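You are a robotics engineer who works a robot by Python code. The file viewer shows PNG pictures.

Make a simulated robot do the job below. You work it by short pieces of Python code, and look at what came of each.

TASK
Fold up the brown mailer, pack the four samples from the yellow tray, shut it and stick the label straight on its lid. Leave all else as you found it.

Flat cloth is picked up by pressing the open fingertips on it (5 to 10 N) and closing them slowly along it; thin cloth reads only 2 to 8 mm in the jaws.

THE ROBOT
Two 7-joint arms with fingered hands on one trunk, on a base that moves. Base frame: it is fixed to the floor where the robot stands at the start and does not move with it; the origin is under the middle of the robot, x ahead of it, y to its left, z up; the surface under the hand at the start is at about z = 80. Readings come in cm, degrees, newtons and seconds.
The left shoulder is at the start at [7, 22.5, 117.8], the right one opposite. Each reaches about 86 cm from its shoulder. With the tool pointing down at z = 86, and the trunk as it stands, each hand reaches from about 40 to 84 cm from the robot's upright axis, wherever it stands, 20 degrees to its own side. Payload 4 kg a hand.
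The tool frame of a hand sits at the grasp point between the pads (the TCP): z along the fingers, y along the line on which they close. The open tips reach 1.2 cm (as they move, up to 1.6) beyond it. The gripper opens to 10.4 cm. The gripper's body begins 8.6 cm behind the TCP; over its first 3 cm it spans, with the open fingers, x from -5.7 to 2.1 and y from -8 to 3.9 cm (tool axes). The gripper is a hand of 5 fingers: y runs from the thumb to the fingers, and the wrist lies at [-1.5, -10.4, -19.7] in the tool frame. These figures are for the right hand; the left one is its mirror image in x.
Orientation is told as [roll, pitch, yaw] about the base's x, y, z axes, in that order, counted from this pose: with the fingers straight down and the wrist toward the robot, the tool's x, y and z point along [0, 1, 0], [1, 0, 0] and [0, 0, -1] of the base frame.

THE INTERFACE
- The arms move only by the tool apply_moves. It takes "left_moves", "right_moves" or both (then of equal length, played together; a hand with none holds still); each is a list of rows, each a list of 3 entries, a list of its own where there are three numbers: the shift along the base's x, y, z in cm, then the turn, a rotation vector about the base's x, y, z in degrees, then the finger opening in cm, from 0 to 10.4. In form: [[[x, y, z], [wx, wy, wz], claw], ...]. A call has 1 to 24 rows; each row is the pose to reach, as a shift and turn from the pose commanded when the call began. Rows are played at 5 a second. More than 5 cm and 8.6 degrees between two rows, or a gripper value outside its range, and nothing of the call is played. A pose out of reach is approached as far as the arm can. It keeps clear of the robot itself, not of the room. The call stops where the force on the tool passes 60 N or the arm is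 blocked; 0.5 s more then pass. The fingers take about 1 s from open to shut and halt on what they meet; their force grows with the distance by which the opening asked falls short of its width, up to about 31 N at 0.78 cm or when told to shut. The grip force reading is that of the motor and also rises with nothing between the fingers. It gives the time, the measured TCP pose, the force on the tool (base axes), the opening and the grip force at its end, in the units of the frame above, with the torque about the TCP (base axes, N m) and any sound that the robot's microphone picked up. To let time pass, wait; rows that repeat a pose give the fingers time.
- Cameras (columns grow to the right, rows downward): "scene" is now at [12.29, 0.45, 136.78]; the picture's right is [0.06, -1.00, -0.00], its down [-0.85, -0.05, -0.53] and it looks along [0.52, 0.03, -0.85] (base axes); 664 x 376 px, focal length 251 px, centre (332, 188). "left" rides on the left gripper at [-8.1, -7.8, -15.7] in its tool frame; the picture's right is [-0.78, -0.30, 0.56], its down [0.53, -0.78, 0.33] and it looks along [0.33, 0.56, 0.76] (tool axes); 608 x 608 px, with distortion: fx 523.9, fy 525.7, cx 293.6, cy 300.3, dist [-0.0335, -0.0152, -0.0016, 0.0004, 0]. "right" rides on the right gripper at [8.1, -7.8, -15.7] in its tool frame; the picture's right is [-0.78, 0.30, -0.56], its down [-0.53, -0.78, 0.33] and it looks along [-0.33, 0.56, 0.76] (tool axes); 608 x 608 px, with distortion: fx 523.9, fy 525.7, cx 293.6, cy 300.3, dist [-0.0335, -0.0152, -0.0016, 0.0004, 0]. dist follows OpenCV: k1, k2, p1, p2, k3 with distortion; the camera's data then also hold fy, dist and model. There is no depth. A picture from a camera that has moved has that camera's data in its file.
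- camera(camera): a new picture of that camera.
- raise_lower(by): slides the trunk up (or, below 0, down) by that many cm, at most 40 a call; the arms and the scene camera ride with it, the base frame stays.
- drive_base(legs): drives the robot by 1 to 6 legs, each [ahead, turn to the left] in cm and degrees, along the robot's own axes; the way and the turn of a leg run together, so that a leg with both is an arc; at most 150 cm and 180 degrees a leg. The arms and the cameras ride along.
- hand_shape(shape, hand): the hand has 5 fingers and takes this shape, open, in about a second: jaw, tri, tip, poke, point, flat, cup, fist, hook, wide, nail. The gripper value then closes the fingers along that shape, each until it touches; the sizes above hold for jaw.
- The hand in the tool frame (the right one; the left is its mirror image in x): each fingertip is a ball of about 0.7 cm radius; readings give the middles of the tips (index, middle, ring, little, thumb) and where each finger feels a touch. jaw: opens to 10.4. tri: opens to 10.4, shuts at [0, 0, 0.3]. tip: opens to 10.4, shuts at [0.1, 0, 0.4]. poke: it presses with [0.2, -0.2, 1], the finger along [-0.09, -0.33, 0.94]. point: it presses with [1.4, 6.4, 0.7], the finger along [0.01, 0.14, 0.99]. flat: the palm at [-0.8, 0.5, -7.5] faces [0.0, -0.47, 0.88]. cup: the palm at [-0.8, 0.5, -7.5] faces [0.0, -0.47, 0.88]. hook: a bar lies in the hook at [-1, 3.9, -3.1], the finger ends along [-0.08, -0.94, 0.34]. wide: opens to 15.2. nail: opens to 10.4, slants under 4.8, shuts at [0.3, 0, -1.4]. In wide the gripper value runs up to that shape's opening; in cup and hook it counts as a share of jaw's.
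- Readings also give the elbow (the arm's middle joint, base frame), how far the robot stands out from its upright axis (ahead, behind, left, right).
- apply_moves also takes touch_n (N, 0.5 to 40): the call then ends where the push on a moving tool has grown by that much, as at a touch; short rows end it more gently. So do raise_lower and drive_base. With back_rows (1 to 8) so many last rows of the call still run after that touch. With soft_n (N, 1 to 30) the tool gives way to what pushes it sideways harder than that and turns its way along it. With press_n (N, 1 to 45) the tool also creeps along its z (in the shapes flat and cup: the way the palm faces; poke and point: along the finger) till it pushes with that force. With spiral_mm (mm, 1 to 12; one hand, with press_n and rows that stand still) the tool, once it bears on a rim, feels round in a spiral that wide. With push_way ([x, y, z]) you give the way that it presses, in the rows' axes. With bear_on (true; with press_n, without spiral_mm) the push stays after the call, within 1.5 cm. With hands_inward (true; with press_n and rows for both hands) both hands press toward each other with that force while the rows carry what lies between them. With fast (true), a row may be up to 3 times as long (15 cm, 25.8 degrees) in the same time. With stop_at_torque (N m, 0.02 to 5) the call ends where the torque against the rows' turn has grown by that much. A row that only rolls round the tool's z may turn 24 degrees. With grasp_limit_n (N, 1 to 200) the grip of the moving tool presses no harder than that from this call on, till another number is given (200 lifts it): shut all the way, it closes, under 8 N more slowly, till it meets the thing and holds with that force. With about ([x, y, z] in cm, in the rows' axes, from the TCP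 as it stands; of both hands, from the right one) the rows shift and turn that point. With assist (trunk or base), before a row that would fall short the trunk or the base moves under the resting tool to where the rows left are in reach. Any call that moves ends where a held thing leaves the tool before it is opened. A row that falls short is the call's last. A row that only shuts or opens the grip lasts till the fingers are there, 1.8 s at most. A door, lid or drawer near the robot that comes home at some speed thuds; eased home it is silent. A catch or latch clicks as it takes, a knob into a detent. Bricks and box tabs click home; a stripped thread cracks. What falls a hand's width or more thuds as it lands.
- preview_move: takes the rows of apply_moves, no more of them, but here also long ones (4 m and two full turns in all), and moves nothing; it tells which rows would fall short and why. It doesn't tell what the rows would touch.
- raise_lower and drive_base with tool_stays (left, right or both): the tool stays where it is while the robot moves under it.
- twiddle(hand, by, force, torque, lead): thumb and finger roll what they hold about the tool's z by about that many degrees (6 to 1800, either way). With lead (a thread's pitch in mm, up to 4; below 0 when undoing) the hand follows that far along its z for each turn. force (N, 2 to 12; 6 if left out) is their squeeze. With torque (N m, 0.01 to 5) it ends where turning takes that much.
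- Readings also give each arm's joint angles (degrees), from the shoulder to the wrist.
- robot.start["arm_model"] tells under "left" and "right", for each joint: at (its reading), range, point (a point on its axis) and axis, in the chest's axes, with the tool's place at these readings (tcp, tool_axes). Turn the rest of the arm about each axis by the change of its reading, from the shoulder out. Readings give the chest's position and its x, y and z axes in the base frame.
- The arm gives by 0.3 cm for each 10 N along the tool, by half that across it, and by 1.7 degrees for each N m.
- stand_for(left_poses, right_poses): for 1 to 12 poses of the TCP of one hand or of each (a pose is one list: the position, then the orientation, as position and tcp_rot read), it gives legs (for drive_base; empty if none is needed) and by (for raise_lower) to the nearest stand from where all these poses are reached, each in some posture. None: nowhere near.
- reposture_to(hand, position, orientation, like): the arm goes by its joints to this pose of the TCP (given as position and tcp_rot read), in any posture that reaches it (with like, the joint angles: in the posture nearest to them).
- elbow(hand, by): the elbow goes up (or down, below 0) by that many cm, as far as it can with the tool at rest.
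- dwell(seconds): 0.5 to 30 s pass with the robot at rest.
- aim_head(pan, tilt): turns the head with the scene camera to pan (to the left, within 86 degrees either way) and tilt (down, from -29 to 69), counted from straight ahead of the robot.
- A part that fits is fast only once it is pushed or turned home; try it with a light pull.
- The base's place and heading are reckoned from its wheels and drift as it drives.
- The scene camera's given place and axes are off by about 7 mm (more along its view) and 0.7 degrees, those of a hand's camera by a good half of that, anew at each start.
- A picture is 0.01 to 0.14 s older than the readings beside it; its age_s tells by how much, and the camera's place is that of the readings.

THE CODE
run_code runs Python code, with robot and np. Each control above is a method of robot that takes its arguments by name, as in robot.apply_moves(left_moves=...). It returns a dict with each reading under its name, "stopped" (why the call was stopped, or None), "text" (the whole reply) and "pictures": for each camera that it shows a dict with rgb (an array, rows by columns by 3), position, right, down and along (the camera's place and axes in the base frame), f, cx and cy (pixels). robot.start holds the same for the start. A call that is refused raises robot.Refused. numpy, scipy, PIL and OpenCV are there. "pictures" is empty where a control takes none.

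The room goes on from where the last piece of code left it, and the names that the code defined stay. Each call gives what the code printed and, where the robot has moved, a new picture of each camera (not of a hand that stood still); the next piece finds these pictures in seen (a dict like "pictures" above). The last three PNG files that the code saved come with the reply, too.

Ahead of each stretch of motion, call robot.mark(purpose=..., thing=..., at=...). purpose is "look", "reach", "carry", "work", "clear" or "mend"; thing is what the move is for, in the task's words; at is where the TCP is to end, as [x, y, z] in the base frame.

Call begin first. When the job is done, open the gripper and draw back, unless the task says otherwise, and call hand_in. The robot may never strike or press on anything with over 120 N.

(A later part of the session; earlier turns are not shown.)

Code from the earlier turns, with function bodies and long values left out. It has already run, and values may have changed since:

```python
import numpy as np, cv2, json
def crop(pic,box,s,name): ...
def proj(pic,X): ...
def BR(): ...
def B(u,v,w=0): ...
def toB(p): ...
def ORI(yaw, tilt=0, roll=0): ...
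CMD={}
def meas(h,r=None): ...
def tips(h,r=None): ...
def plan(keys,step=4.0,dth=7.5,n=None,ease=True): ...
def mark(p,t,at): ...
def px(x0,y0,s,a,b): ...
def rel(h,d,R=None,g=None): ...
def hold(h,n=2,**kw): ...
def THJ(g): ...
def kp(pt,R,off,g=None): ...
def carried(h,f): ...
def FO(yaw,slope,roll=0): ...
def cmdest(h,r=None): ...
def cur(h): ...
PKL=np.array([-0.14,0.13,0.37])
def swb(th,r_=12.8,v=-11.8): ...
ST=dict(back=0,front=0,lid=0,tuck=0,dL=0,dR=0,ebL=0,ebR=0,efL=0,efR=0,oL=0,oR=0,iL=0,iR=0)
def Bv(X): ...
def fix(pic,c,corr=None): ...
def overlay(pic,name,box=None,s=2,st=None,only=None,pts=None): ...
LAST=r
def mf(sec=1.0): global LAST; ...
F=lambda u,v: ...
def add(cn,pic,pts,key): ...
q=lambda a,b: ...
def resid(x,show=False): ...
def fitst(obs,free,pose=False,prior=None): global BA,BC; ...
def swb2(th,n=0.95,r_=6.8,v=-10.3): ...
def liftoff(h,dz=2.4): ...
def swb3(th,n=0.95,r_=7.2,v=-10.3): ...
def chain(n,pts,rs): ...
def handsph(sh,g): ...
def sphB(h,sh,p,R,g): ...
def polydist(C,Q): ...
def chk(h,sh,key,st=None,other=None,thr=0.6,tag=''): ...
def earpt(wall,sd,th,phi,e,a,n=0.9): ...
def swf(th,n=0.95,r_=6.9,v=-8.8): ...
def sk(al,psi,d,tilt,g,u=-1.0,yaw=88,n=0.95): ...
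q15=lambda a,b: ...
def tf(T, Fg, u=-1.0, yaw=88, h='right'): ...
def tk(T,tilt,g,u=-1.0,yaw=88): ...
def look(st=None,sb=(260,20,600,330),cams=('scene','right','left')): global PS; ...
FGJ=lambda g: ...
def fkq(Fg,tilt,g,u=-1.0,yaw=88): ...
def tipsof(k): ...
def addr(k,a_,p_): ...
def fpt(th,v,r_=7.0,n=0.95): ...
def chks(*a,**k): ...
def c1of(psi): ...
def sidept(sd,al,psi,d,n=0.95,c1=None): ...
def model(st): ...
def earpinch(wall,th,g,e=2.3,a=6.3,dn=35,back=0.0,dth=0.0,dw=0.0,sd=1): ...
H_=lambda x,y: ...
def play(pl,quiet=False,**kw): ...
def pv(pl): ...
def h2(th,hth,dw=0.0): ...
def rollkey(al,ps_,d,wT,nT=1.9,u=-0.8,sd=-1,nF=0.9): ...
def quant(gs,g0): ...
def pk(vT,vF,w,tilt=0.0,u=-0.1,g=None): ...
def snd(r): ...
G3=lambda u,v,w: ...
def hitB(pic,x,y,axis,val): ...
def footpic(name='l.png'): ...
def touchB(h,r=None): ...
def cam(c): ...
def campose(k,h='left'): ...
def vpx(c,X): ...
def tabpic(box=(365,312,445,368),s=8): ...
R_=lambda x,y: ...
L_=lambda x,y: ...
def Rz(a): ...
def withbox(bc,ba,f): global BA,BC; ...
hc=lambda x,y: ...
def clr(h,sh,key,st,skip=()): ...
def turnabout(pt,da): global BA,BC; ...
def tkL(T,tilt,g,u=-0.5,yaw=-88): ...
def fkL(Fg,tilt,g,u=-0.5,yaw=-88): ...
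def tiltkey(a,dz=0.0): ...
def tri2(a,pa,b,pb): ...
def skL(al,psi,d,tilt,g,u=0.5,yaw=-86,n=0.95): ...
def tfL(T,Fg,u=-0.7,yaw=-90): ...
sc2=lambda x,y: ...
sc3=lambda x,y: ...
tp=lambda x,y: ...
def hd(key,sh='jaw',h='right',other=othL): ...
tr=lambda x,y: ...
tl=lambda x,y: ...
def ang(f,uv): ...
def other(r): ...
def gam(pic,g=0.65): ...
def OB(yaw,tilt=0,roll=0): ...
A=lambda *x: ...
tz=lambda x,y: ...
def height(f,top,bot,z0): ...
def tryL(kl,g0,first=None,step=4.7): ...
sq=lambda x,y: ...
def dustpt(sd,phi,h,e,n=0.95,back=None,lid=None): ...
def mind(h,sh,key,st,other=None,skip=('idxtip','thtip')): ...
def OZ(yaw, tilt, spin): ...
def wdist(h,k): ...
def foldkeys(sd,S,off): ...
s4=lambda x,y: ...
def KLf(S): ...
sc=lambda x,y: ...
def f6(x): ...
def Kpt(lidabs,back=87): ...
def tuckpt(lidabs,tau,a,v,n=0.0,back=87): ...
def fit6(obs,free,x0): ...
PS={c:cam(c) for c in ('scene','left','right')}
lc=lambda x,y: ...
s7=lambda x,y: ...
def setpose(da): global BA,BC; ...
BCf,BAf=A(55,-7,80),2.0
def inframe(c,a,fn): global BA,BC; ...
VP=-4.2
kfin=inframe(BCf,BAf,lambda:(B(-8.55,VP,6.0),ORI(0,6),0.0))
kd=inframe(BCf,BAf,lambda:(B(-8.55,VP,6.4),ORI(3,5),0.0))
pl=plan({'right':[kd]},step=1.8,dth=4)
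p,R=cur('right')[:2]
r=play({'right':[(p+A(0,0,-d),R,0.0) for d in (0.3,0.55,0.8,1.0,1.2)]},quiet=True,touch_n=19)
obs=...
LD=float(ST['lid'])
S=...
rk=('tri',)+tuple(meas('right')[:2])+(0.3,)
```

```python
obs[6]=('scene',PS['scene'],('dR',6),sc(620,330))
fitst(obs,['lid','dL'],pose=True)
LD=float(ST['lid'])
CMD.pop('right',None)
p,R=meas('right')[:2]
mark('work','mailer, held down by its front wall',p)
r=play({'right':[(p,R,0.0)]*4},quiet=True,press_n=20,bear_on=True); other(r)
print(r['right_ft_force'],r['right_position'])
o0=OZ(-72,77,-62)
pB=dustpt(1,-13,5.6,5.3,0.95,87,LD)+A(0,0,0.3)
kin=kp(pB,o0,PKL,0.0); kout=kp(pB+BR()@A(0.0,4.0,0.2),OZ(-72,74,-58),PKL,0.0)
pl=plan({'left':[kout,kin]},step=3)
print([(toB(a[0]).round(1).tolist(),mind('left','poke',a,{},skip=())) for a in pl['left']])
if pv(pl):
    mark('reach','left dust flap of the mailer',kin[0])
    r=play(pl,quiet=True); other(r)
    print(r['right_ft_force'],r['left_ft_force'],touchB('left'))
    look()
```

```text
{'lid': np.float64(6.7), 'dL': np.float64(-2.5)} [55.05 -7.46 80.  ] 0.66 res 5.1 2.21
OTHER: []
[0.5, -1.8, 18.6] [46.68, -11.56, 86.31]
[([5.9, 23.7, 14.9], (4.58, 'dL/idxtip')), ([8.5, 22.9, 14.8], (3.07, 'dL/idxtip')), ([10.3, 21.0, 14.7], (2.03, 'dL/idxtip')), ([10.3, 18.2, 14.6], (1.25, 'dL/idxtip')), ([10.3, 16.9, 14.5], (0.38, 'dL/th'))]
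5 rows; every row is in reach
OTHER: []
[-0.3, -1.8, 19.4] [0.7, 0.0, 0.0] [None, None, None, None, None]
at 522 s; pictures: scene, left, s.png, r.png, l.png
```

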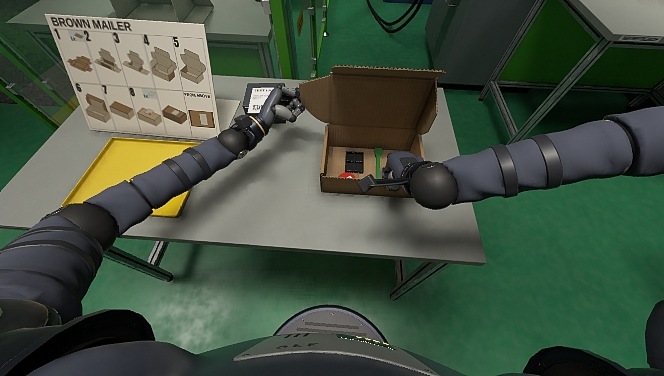

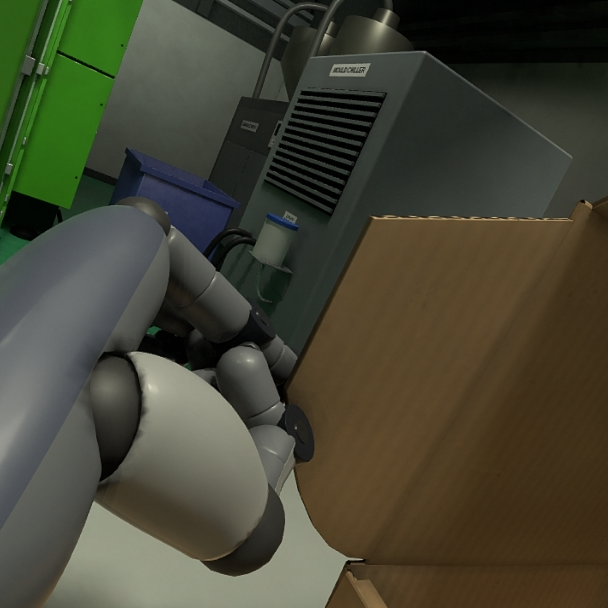

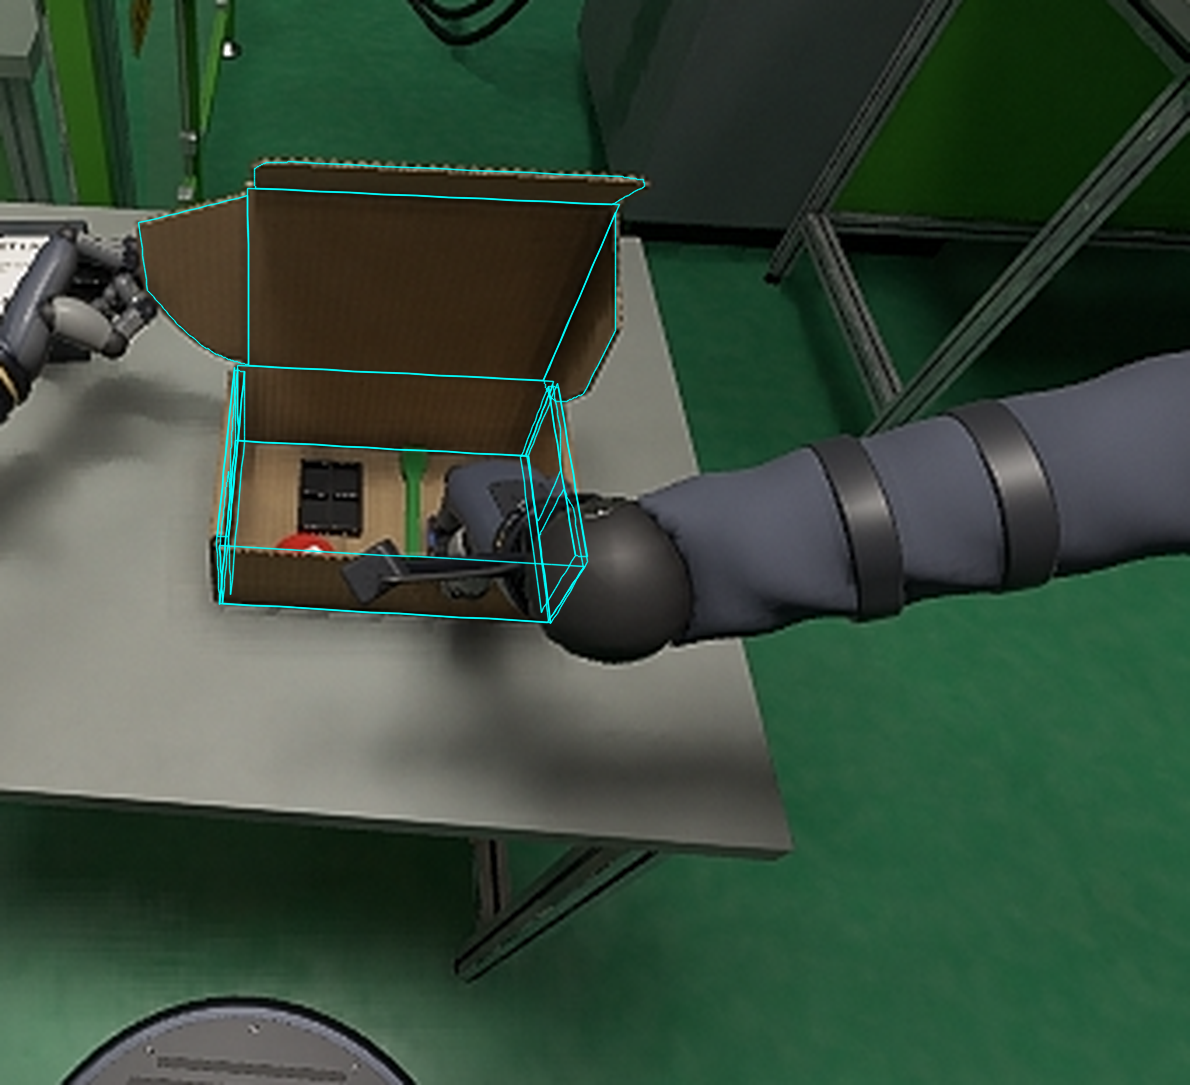

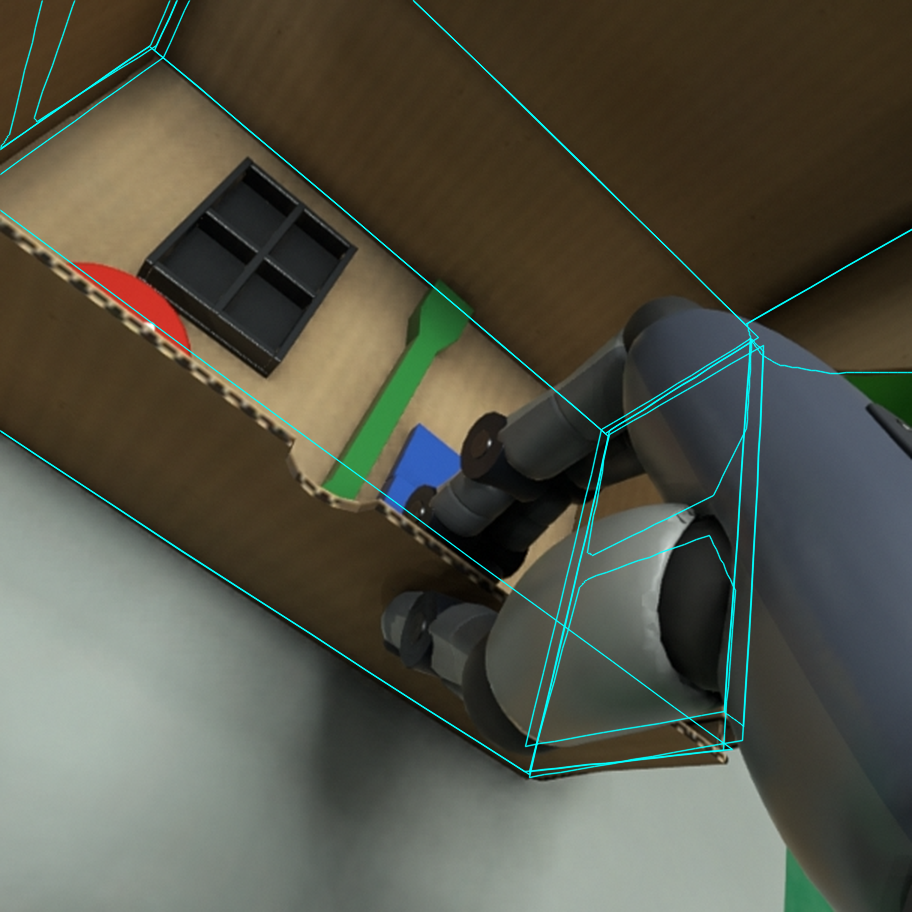

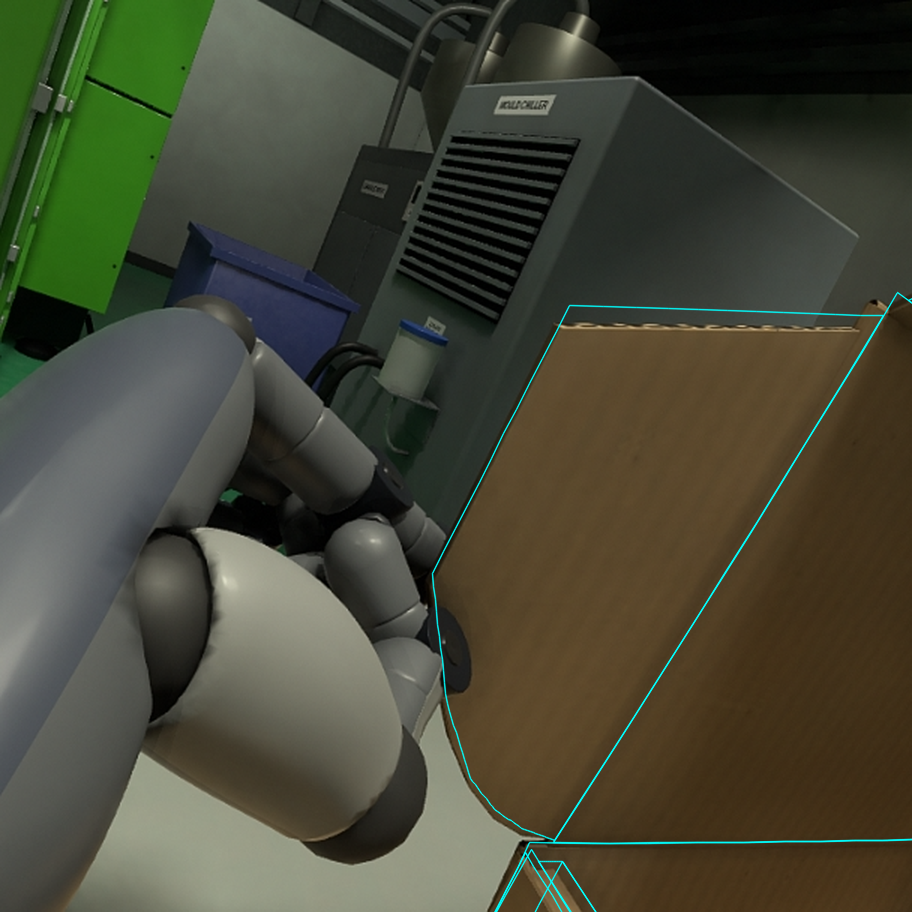

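```python
S1=[(15,87,LD+2.5,OZ(-69,75,-63)),(38,87,LD+3.5,OZ(-66,74,-63)),(60,87,LD+3,OZ(-64,73,-64))]
pl=plan({'left':KLf(S1)},step=1.3,ease=False)
if pv(pl):
    mark('work','left dust flap of the mailer',pl['left'][-1][0])
    r=play(pl,quiet=True); other(r)
    print([l for l in r['text'].split('\n') if '_ft_' in l or 'touch' in l])
    look({'dL':60,'lid':LD+3})
```

```text
6 rows; every row is in reach
OTHER: []
['left_ft_force: [2.3, 3.7, 0.3]', 'left_ft_torque: [0.01, -0.02, -0.02]', 'left_touch: [[-0.36, -0.5, 0.54], -, -, -, [-0.59, -1.6, -2.12]]', 'right_ft_force: [-5.1, -3.6, 20.7]', 'right_ft_torque: [0.0, 0.02, -0.01]', 'right_touch: [[0.93, -0.07, 0.37], [-0.8, -0.31, 0.19], -, -, [0.1, -0.51, 0.23]]']
at 524 s; pictures: scene, left, s.png, r.png, l.png
```

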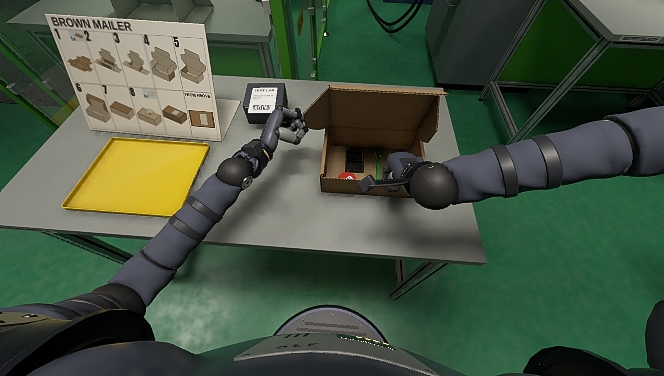

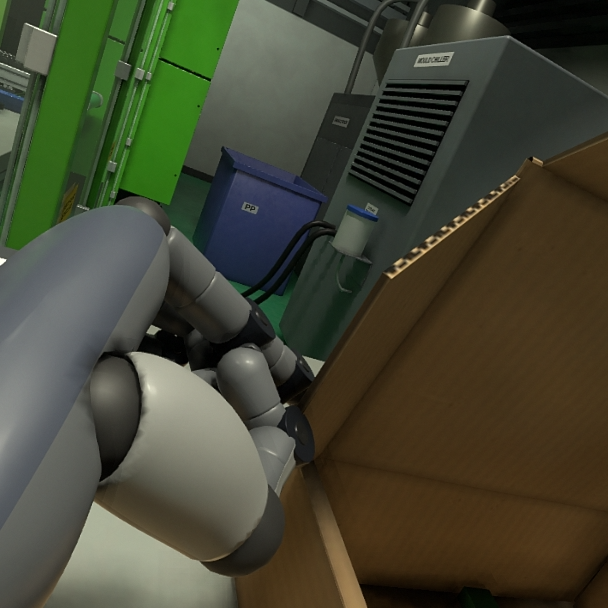

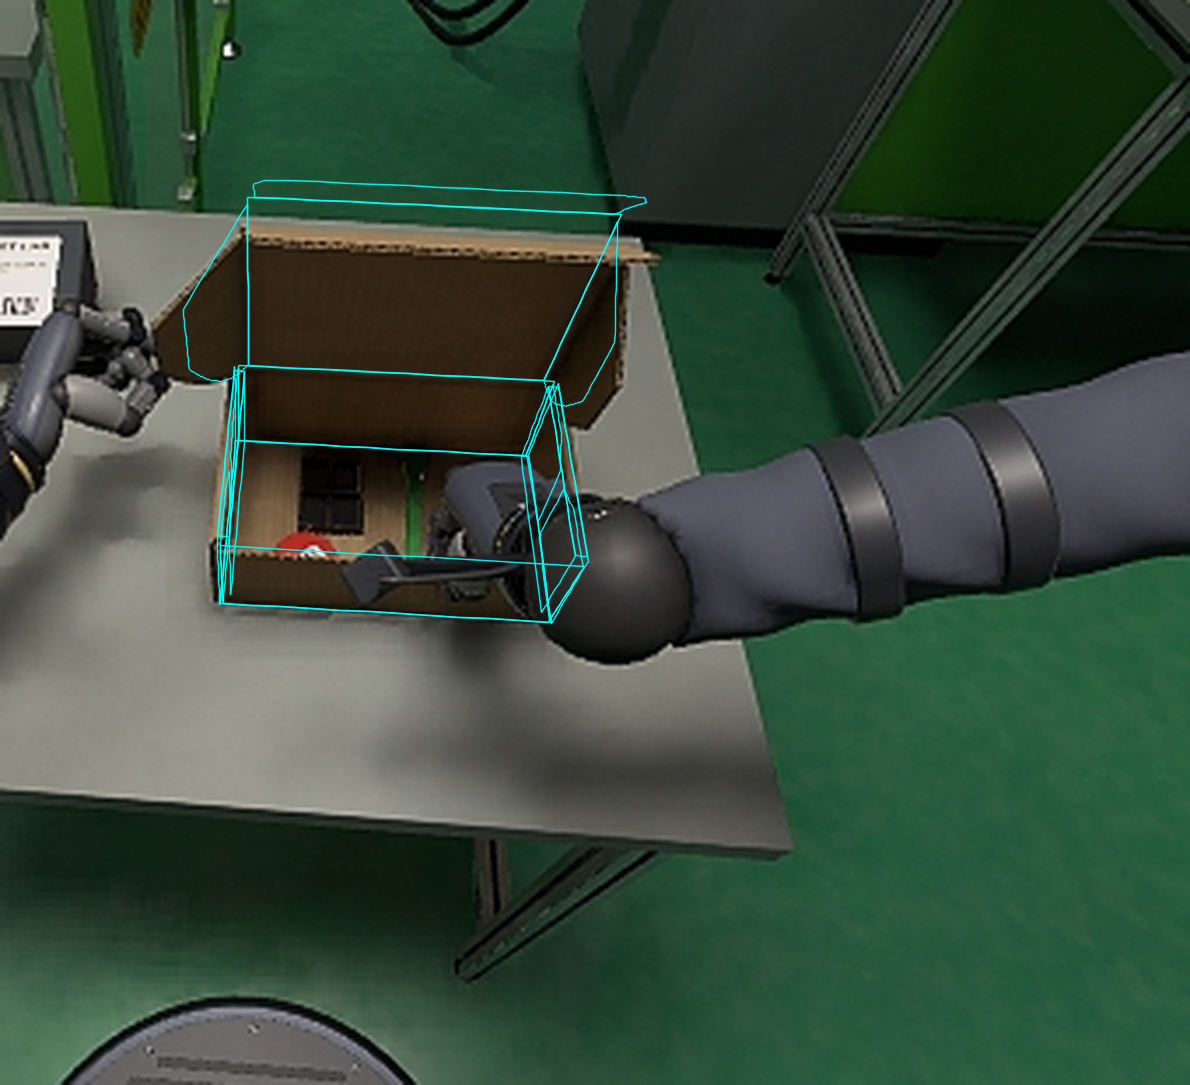

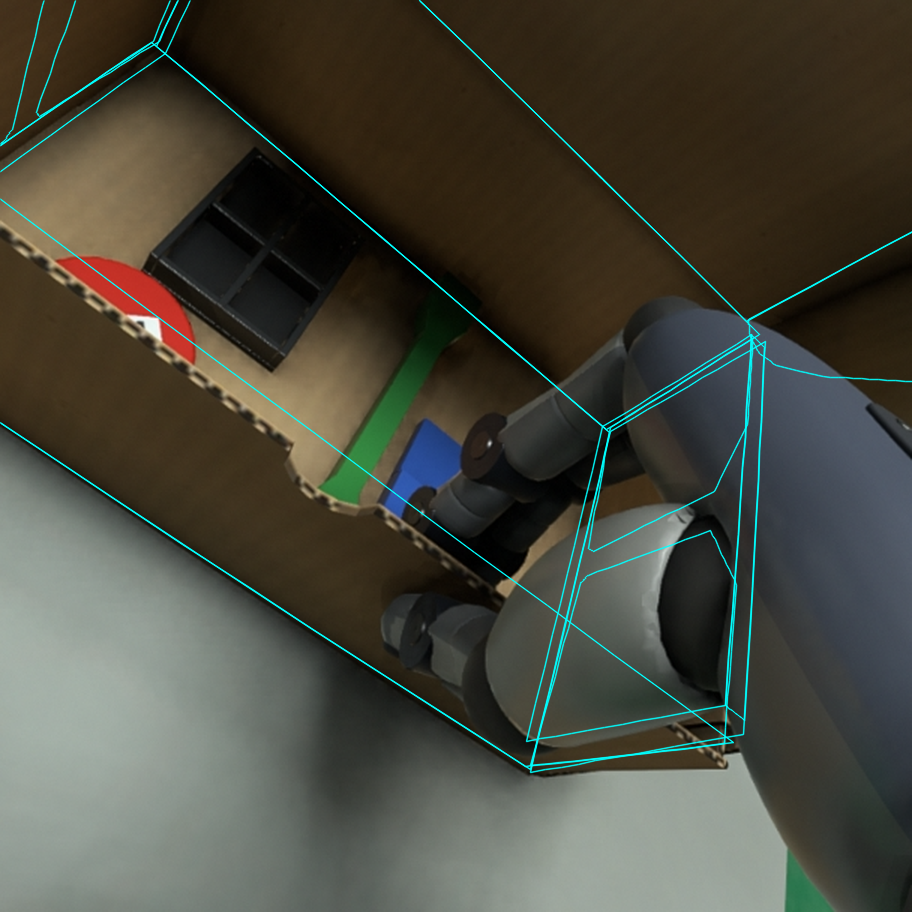

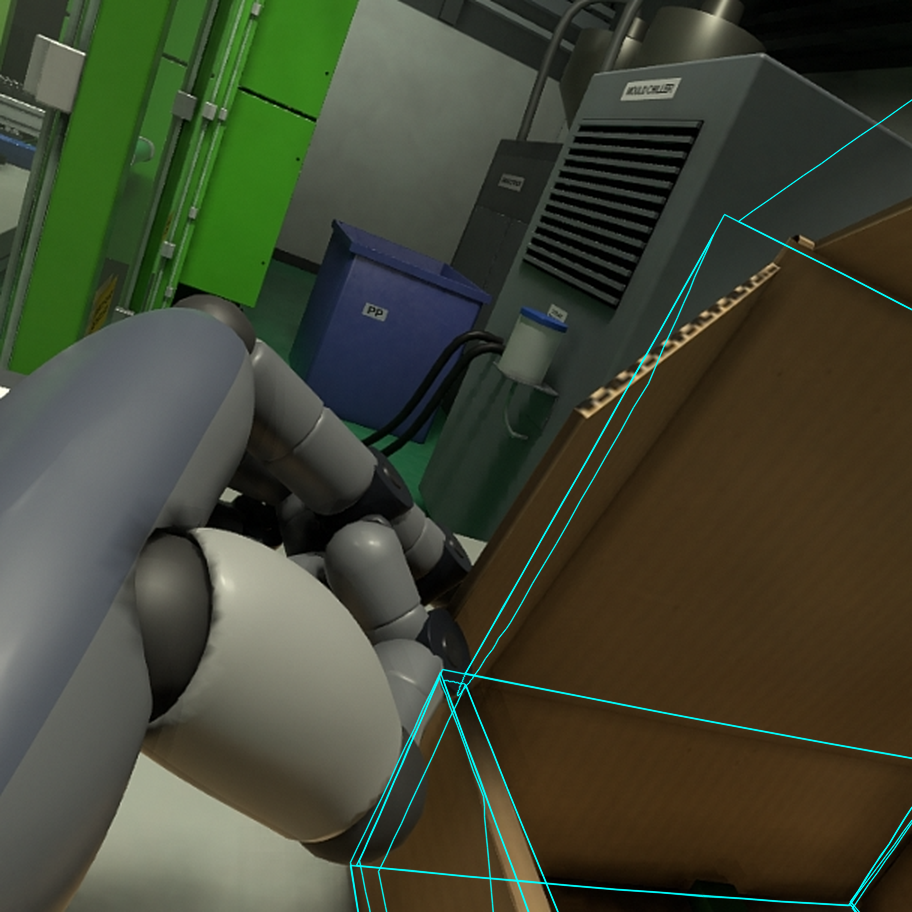

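```python
ST.update(dL=45,lid=19)
obs=[('scene',PS['scene'],('lid',2),sc(628,258)),('scene',PS['scene'],('dL',6),sc(153,328)),('scene',PS['scene'],('dR',6),sc(622,385)),('scene',PS['scene'],('lid',1),sc(245,226)),
('left',PS['left'],('lid',1),hc(803,240)),('left',PS['left'],('dL',6),hc(582,412)),('left',PS['left'],('lid',3),hc(905,757)),('left',PS['left'],('lid',0),hc(472,685))]
fitst(obs[:6],['lid','dL'])
def flapcoords(X,sd=1):
    o=dustpt(sd,ST['dL'],0,0,0,ST['back'],ST['lid'])
    ax=[dustpt(sd,ST['dL'],*e,ST['back'],ST['lid'])-o for e in ((1,0,0),(0,1,0),(0,0,1))]
    return np.array([(X-o)@a for a in ax]).round(2)
p,R=meas('left')[:2]
for t in LAST['left_touch']:
    if t is not None: print('touch h,e,n',flapcoords(p+R@A(*t)))
print('tip',flapcoords(tips('left')[0]),LAST['left_fingertips'])
for n_,c,rr in handsph('poke',0): print(n_,np.round(c,1),rr,end='; ')
look()
```

```text
{'lid': np.float64(19.3), 'dL': np.float64(44.8)} [55.05 -7.46 80.  ] 0.66 res 6.4 2.85
touch h,e,n [ 6.7   4.93 -0.27]
touch h,e,n [ 7.81  7.59 -0.31]
tip [6.73 4.91 0.43] [[-0.17, 0.13, 0.28], [0.82, -0.36, -4.74], [2.51, -0.73, -5.5], [3.68, -0.96, -6.18], [-0.57, -0.34, -4.12]]
kn [ 1.   3.  -7.9] 1.2; kn [-1.1  3.  -8. ] 1.2; kn [-3.   2.7 -8.2] 1.2; kn [-4.7  2.  -8.6] 1.1; palm [  0.    0.3 -10.3] 2.2; palm [ -3.4   0.3 -10.3] 2.2; palm [  0  -2 -12] 2.3; palm [ -3.2  -2.  -12. ] 2.4; wr [ -1.5  -4.7 -13.5] 3.3; wr [ -1.5  -7.1 -15.3] 3.8; wrist [ -1.5 -10.4 -19.7] 4.8; cam [  8.6  -8.6 -16.8] 2.3; stalk [  4.5  -8.2 -16.5] 1.0; idx [ 1.   3.  -7.9] 1.1; idx [ 0.9  2.7 -6.5] 1.049; idx [ 0.8  2.3 -5.1] 0.9994999999999999; idx [ 0.7  2.  -3.7] 0.95; idx [ 0.6  1.6 -2.9] 0.8989999999999999; idx [ 0.5  1.2 -2.1] 0.8494999999999999; idx [ 0.4  0.8 -1.3] 0.8; idx [ 0.3  0.6 -0.7] 0.7387999999999999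; idx [ 0.2  0.4 -0.2] 0.6794; idxtip [0.1 0.1 0.4] 0.62; mid [-1.1  3.  -8. ] 1.1; mid [-1.1  2.9 -6.4] 1.049; mid [-1.1  2.7 -4.9] 0.9994999999999999; mid [-1.1  2.6 -3.4] 0.95; mid [-1.1  1.7 -3.3] 0.8989999999999999; mid [-1.   0.8 -3.1] 0.8494999999999999; mid [-1.  -0.1 -3. ] 0.8; mid [-1.  -0.2 -3.6] 0.7387999999999999; mid [-0.9 -0.3 -4.2] 0.6794; midtip [-0.9 -0.4 -4.8] 0.62; ring [-3.   2.7 -8.2] 1.1; ring [-3.   2.5 -6.7] 1.049; ring [-2.9  2.3 -5.3] 0.9994999999999999; ring [-2.9  2.1 -3.9] 0.95; ring [-2.8  1.2 -3.8] 0.8989999999999999; ring [-2.7  0.4 -3.8] 0.8494999999999999; ring [-2.6 -0.4 -3.7] 0.8; ring [-2.6 -0.5 -4.3] 0.732; ring [-2.5 -0.6 -4.9] 0.6659999999999999; ringtip [-2.5 -0.7 -5.5] 0.6; lit [-4.7  2.  -8.6] 1.0; lit [-4.6  1.8 -7.4] 0.949; lit [-4.6  1.7 -6.2] 0.8995; lit [-4.5  1.5 -5. ] 0.85; lit [-4.3  0.8 -4.9] 0.816; lit [-4.2  0.2 -4.7] 0.783; lit [-4.  -0.5 -4.6] 0.75; lit [-3.9 -0.6 -5.1] 0.6819999999999999; lit [-3.8 -0.7 -5.7] 0.616; littip [-3.7 -0.8 -6.2] 0.55; th [ 0.5 -2.  -8.8] 1.9; th [ 0.3 -2.7 -7.4] 1.662; th [ 0.2 -3.5 -6.1] 1.431; th [ 0.  -4.2 -4.8] 1.2; th [ 0.1 -3.5 -4.2] 1.0979999999999999; th [ 0.3 -2.9 -3.6] 0.9990000000000001; th [ 0.4 -2.2 -3. ] 0.9; th [ 0.5 -1.6 -3.3] 0.832; th [ 0.5 -0.9 -3.7] 0.766; thtip [ 0.6 -0.3 -4. ] 0.7;
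at 524 s; pictures: s.png, r.png, l.png
```

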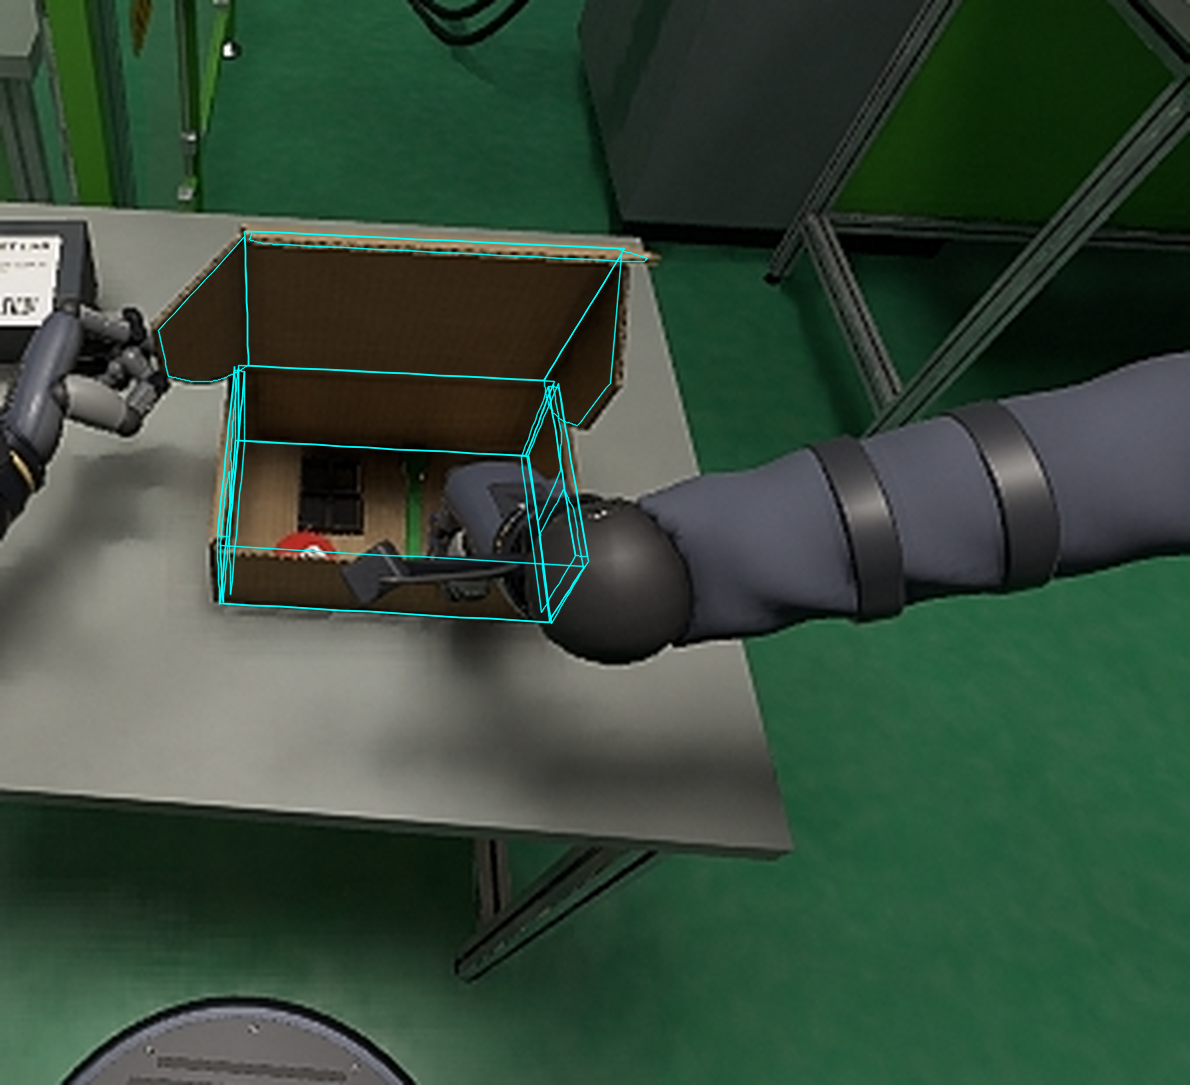

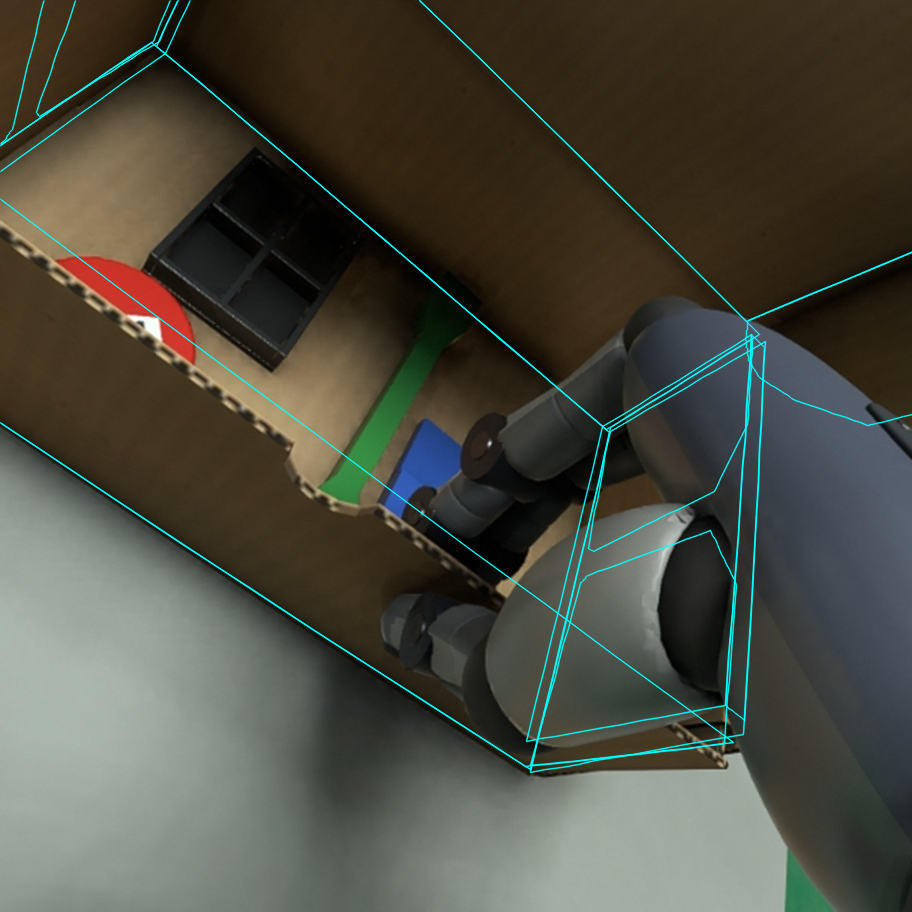

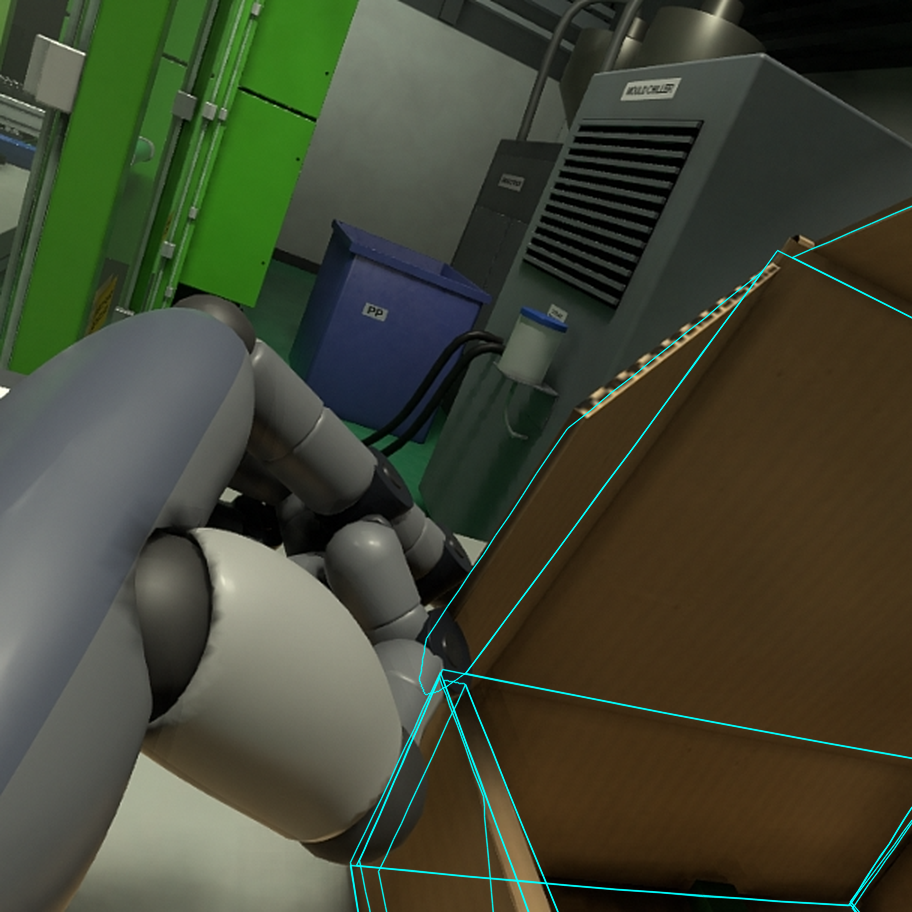

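```python
TLp=A(-0.17,0.13,0.28)
def fk(ph,ld,h,e,o,n=0.8): return kp(dustpt(1,ph,h,e,n,87,ld),o,TLp,0.0)
S2=[(48,17.5,6.6,5.5,OZ(-66,74,-64),0.6),(52,15,6.5,6.0,OZ(-68,74,-63),0.7),(62,12,6.4,6.0,OZ(-68,74,-63),0.8),(75,10,6.3,5.9,OZ(-67,73,-63),0.8),(90,8,6.2,5.8,OZ(-64,72,-64),0.8),(105,7,6.1,5.6,OZ(-60,70,-65),0.8)]
rows=[fk(*s) for s in S2]
print(toB(cur('left')[0]).round(2))
for s,k in zip(S2,rows): print(s[0],toB(k[0]).round(2),mind('left','poke',k,{'dL':s[0],'lid':s[1]},skip=('idxtip','idx')))
pl={'left':rows}
if pv(pl):
    mark('work','left dust flap of the mailer',rows[-1][0])
    r=play(pl,quiet=True); other(r)
    print([l for l in r['text'].split('\n') if '_ft_' in l or 'touch' in l])
    look({'dL':105,'lid':7})
```

```text
[ 3.72 15.36 13.89]
48 [ 3.29 15.96 13.92] (1.18, 'dL/th')
52 [ 2.97 16.08 13.92] (1.81, 'dL/th')
62 [ 2.67 15.36 14.  ] (2.07, 'dL/th')
75 [ 2.3  14.14 14.04] (2.29, 'dL/th')
90 [ 2.19 12.63 14.14] (2.55, 'dL/th')
105 [ 2.45 11.14 14.17] (2.78, 'dL/th')
6 rows; every row is in reach
OTHER: []
['left_ft_force: [-0.6, 2.2, -0.4]', 'left_ft_torque: [0.0, 0.01, -0.04]', 'left_touch: [[-0.4, 0.12, 0.93], -, -, -, -]', 'right_ft_force: [-0.8, -3.3, 20.4]', 'right_ft_torque: [0.03, 0.08, 0.01]', 'right_touch: [[0.86, -0.08, 0.28], [-0.82, -0.19, 0.2], -, -, [-0.01, -0.47, 0.17]]']
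at 525 s; pictures: scene, left, s.png, r.png, l.png
```

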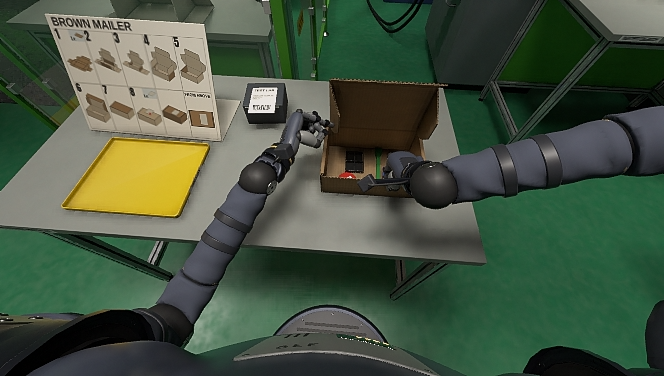

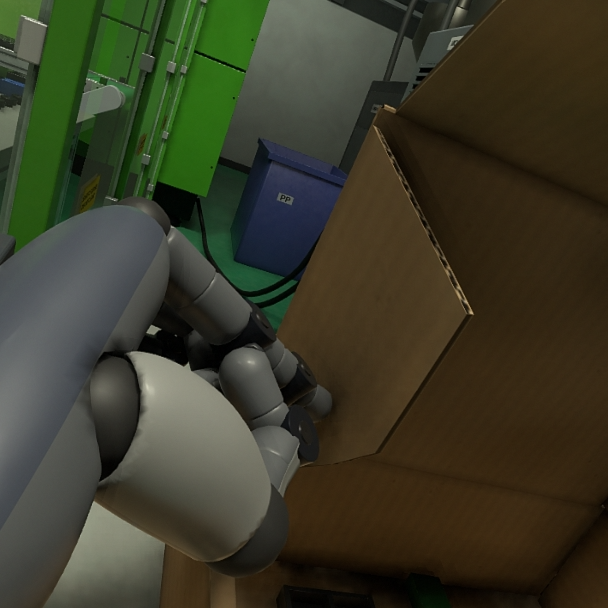

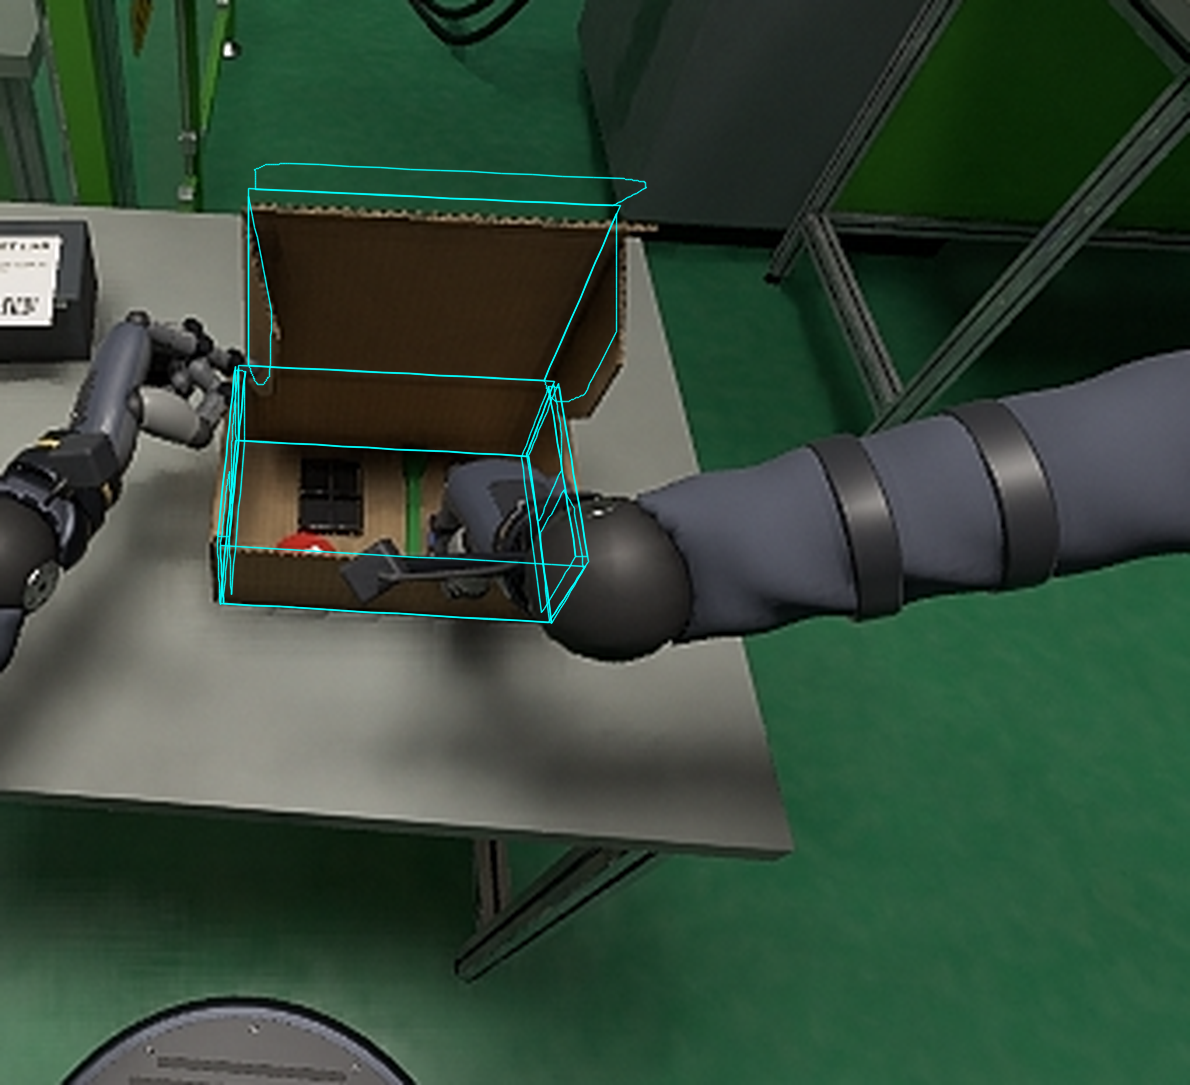

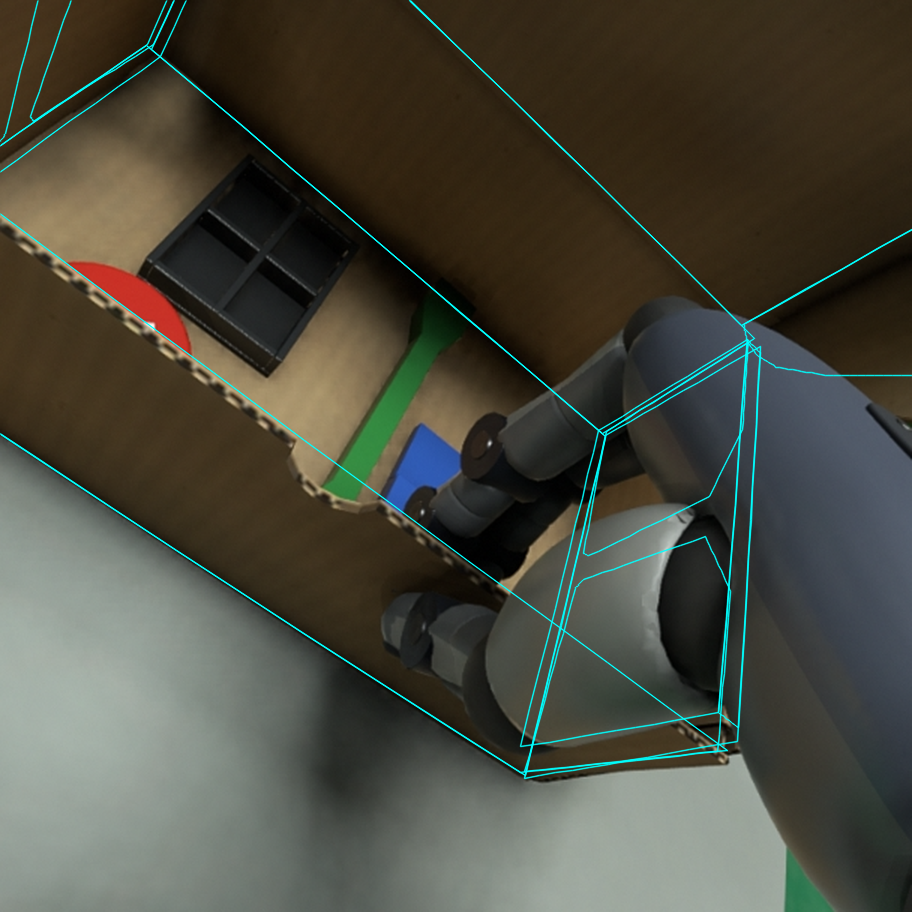

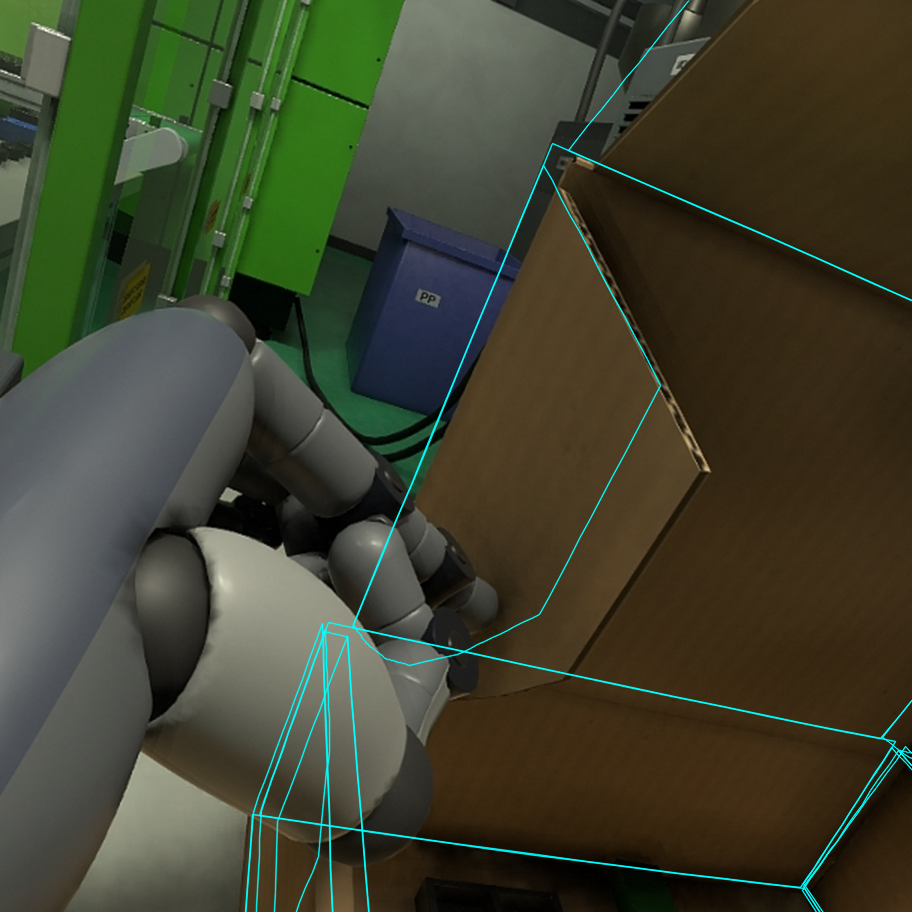

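```python
ST.update(dL=107,lid=14)
obs=[('scene',PS['scene'],('lid',2),sc(626,232)),('scene',PS['scene'],('dR',6),sc(622,362)),('scene',PS['scene'],('lid',1),sc(245,210)),
('left',PS['left'],('lid',1),hc(577,162)),('left',PS['left'],('dL',6),hc(707,470)),('left',PS['left'],('dL',5),hc(569,677))]
fitst(obs,['lid','dL']); print(flapcoords(tips('left')[0]))
h0,e0,n0=flapcoords(tips('left')[0])
S3=[(120,12.5,h0,e0,OZ(-57,69,-66),0.8),(133,10.5,h0,e0-0.05,OZ(-54,68,-67),0.8),(146,8,h0,e0-0.1,OZ(-51,67,-68),0.8),(158,6,h0,e0-0.15,OZ(-48,67,-69),0.8),(168,4.5,h0,e0-0.2,OZ(-46,66,-70),0.8),(175,3.5,h0,e0-0.2,OZ(-44,66,-70),0.8)]
rows=[fk(*s) for s in S3]
rk=('tri',)+tuple(meas('right')[:2])+(0.3,)
for s,k in zip(S3,rows): print(s[0],toB(k[0]).round(2),mind('left','poke',k,{'dL':s[0],'lid':s[1]},skip=('idxtip','idx')),hd(k,'poke','left',rk))
pl={'left':rows}
if pv(pl):
    r=play(pl,quiet=True); other(r)
    print([l for l in r['text'].split('\n') if '_ft_' in l or 'touch' in l])
    look({'dL':174,'lid':3.5})
```

```text
{'lid': np.float64(14.9), 'dL': np.float64(114.5)} [55.05 -7.46 80.  ] 0.66 res 3.6 1.26
[6.96 4.86 1.44]
120 [ 2.77 10.07 14.59] (3.04, 'dL/th') (8.4, 'cam', 'cam')
133 [ 3.51  9.1  14.86] (2.87, 'dL/mid') (7.0, 'cam', 'cam')
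146 [ 4.51  8.28 15.14] (2.29, 'dL/mid') (6.3, 'cam', 'cam')
158 [ 5.55  7.69 15.32] (1.73, 'dL/mid') (6.1, 'cam', 'cam')
168 [ 6.47  7.36 15.42] (1.18, 'dL/mid') (5.8, 'wrist', 'cam')
175 [ 7.13  7.17 15.46] (0.83, 'dL/mid') (5.2, 'wrist', 'cam')
6 rows; every row is in reach
OTHER: []
['left_ft_force: [-2.4, 0.3, -0.3]', 'left_ft_torque: [0.01, 0.02, 0.01]', 'left_touch: [[-0.52, 0.6, 1.09], -, -, -, -]', 'right_ft_force: [0.7, -1.2, 19.4]', 'right_ft_torque: [0.06, 0.03, 0.0]', 'right_touch: [[0.97, -0.07, 0.24], [-0.8, -0.22, 0.18], -, -, [0.1, -0.51, 0.13]]']
at 528 s; pictures: scene, left, s.png, r.png, l.png
```

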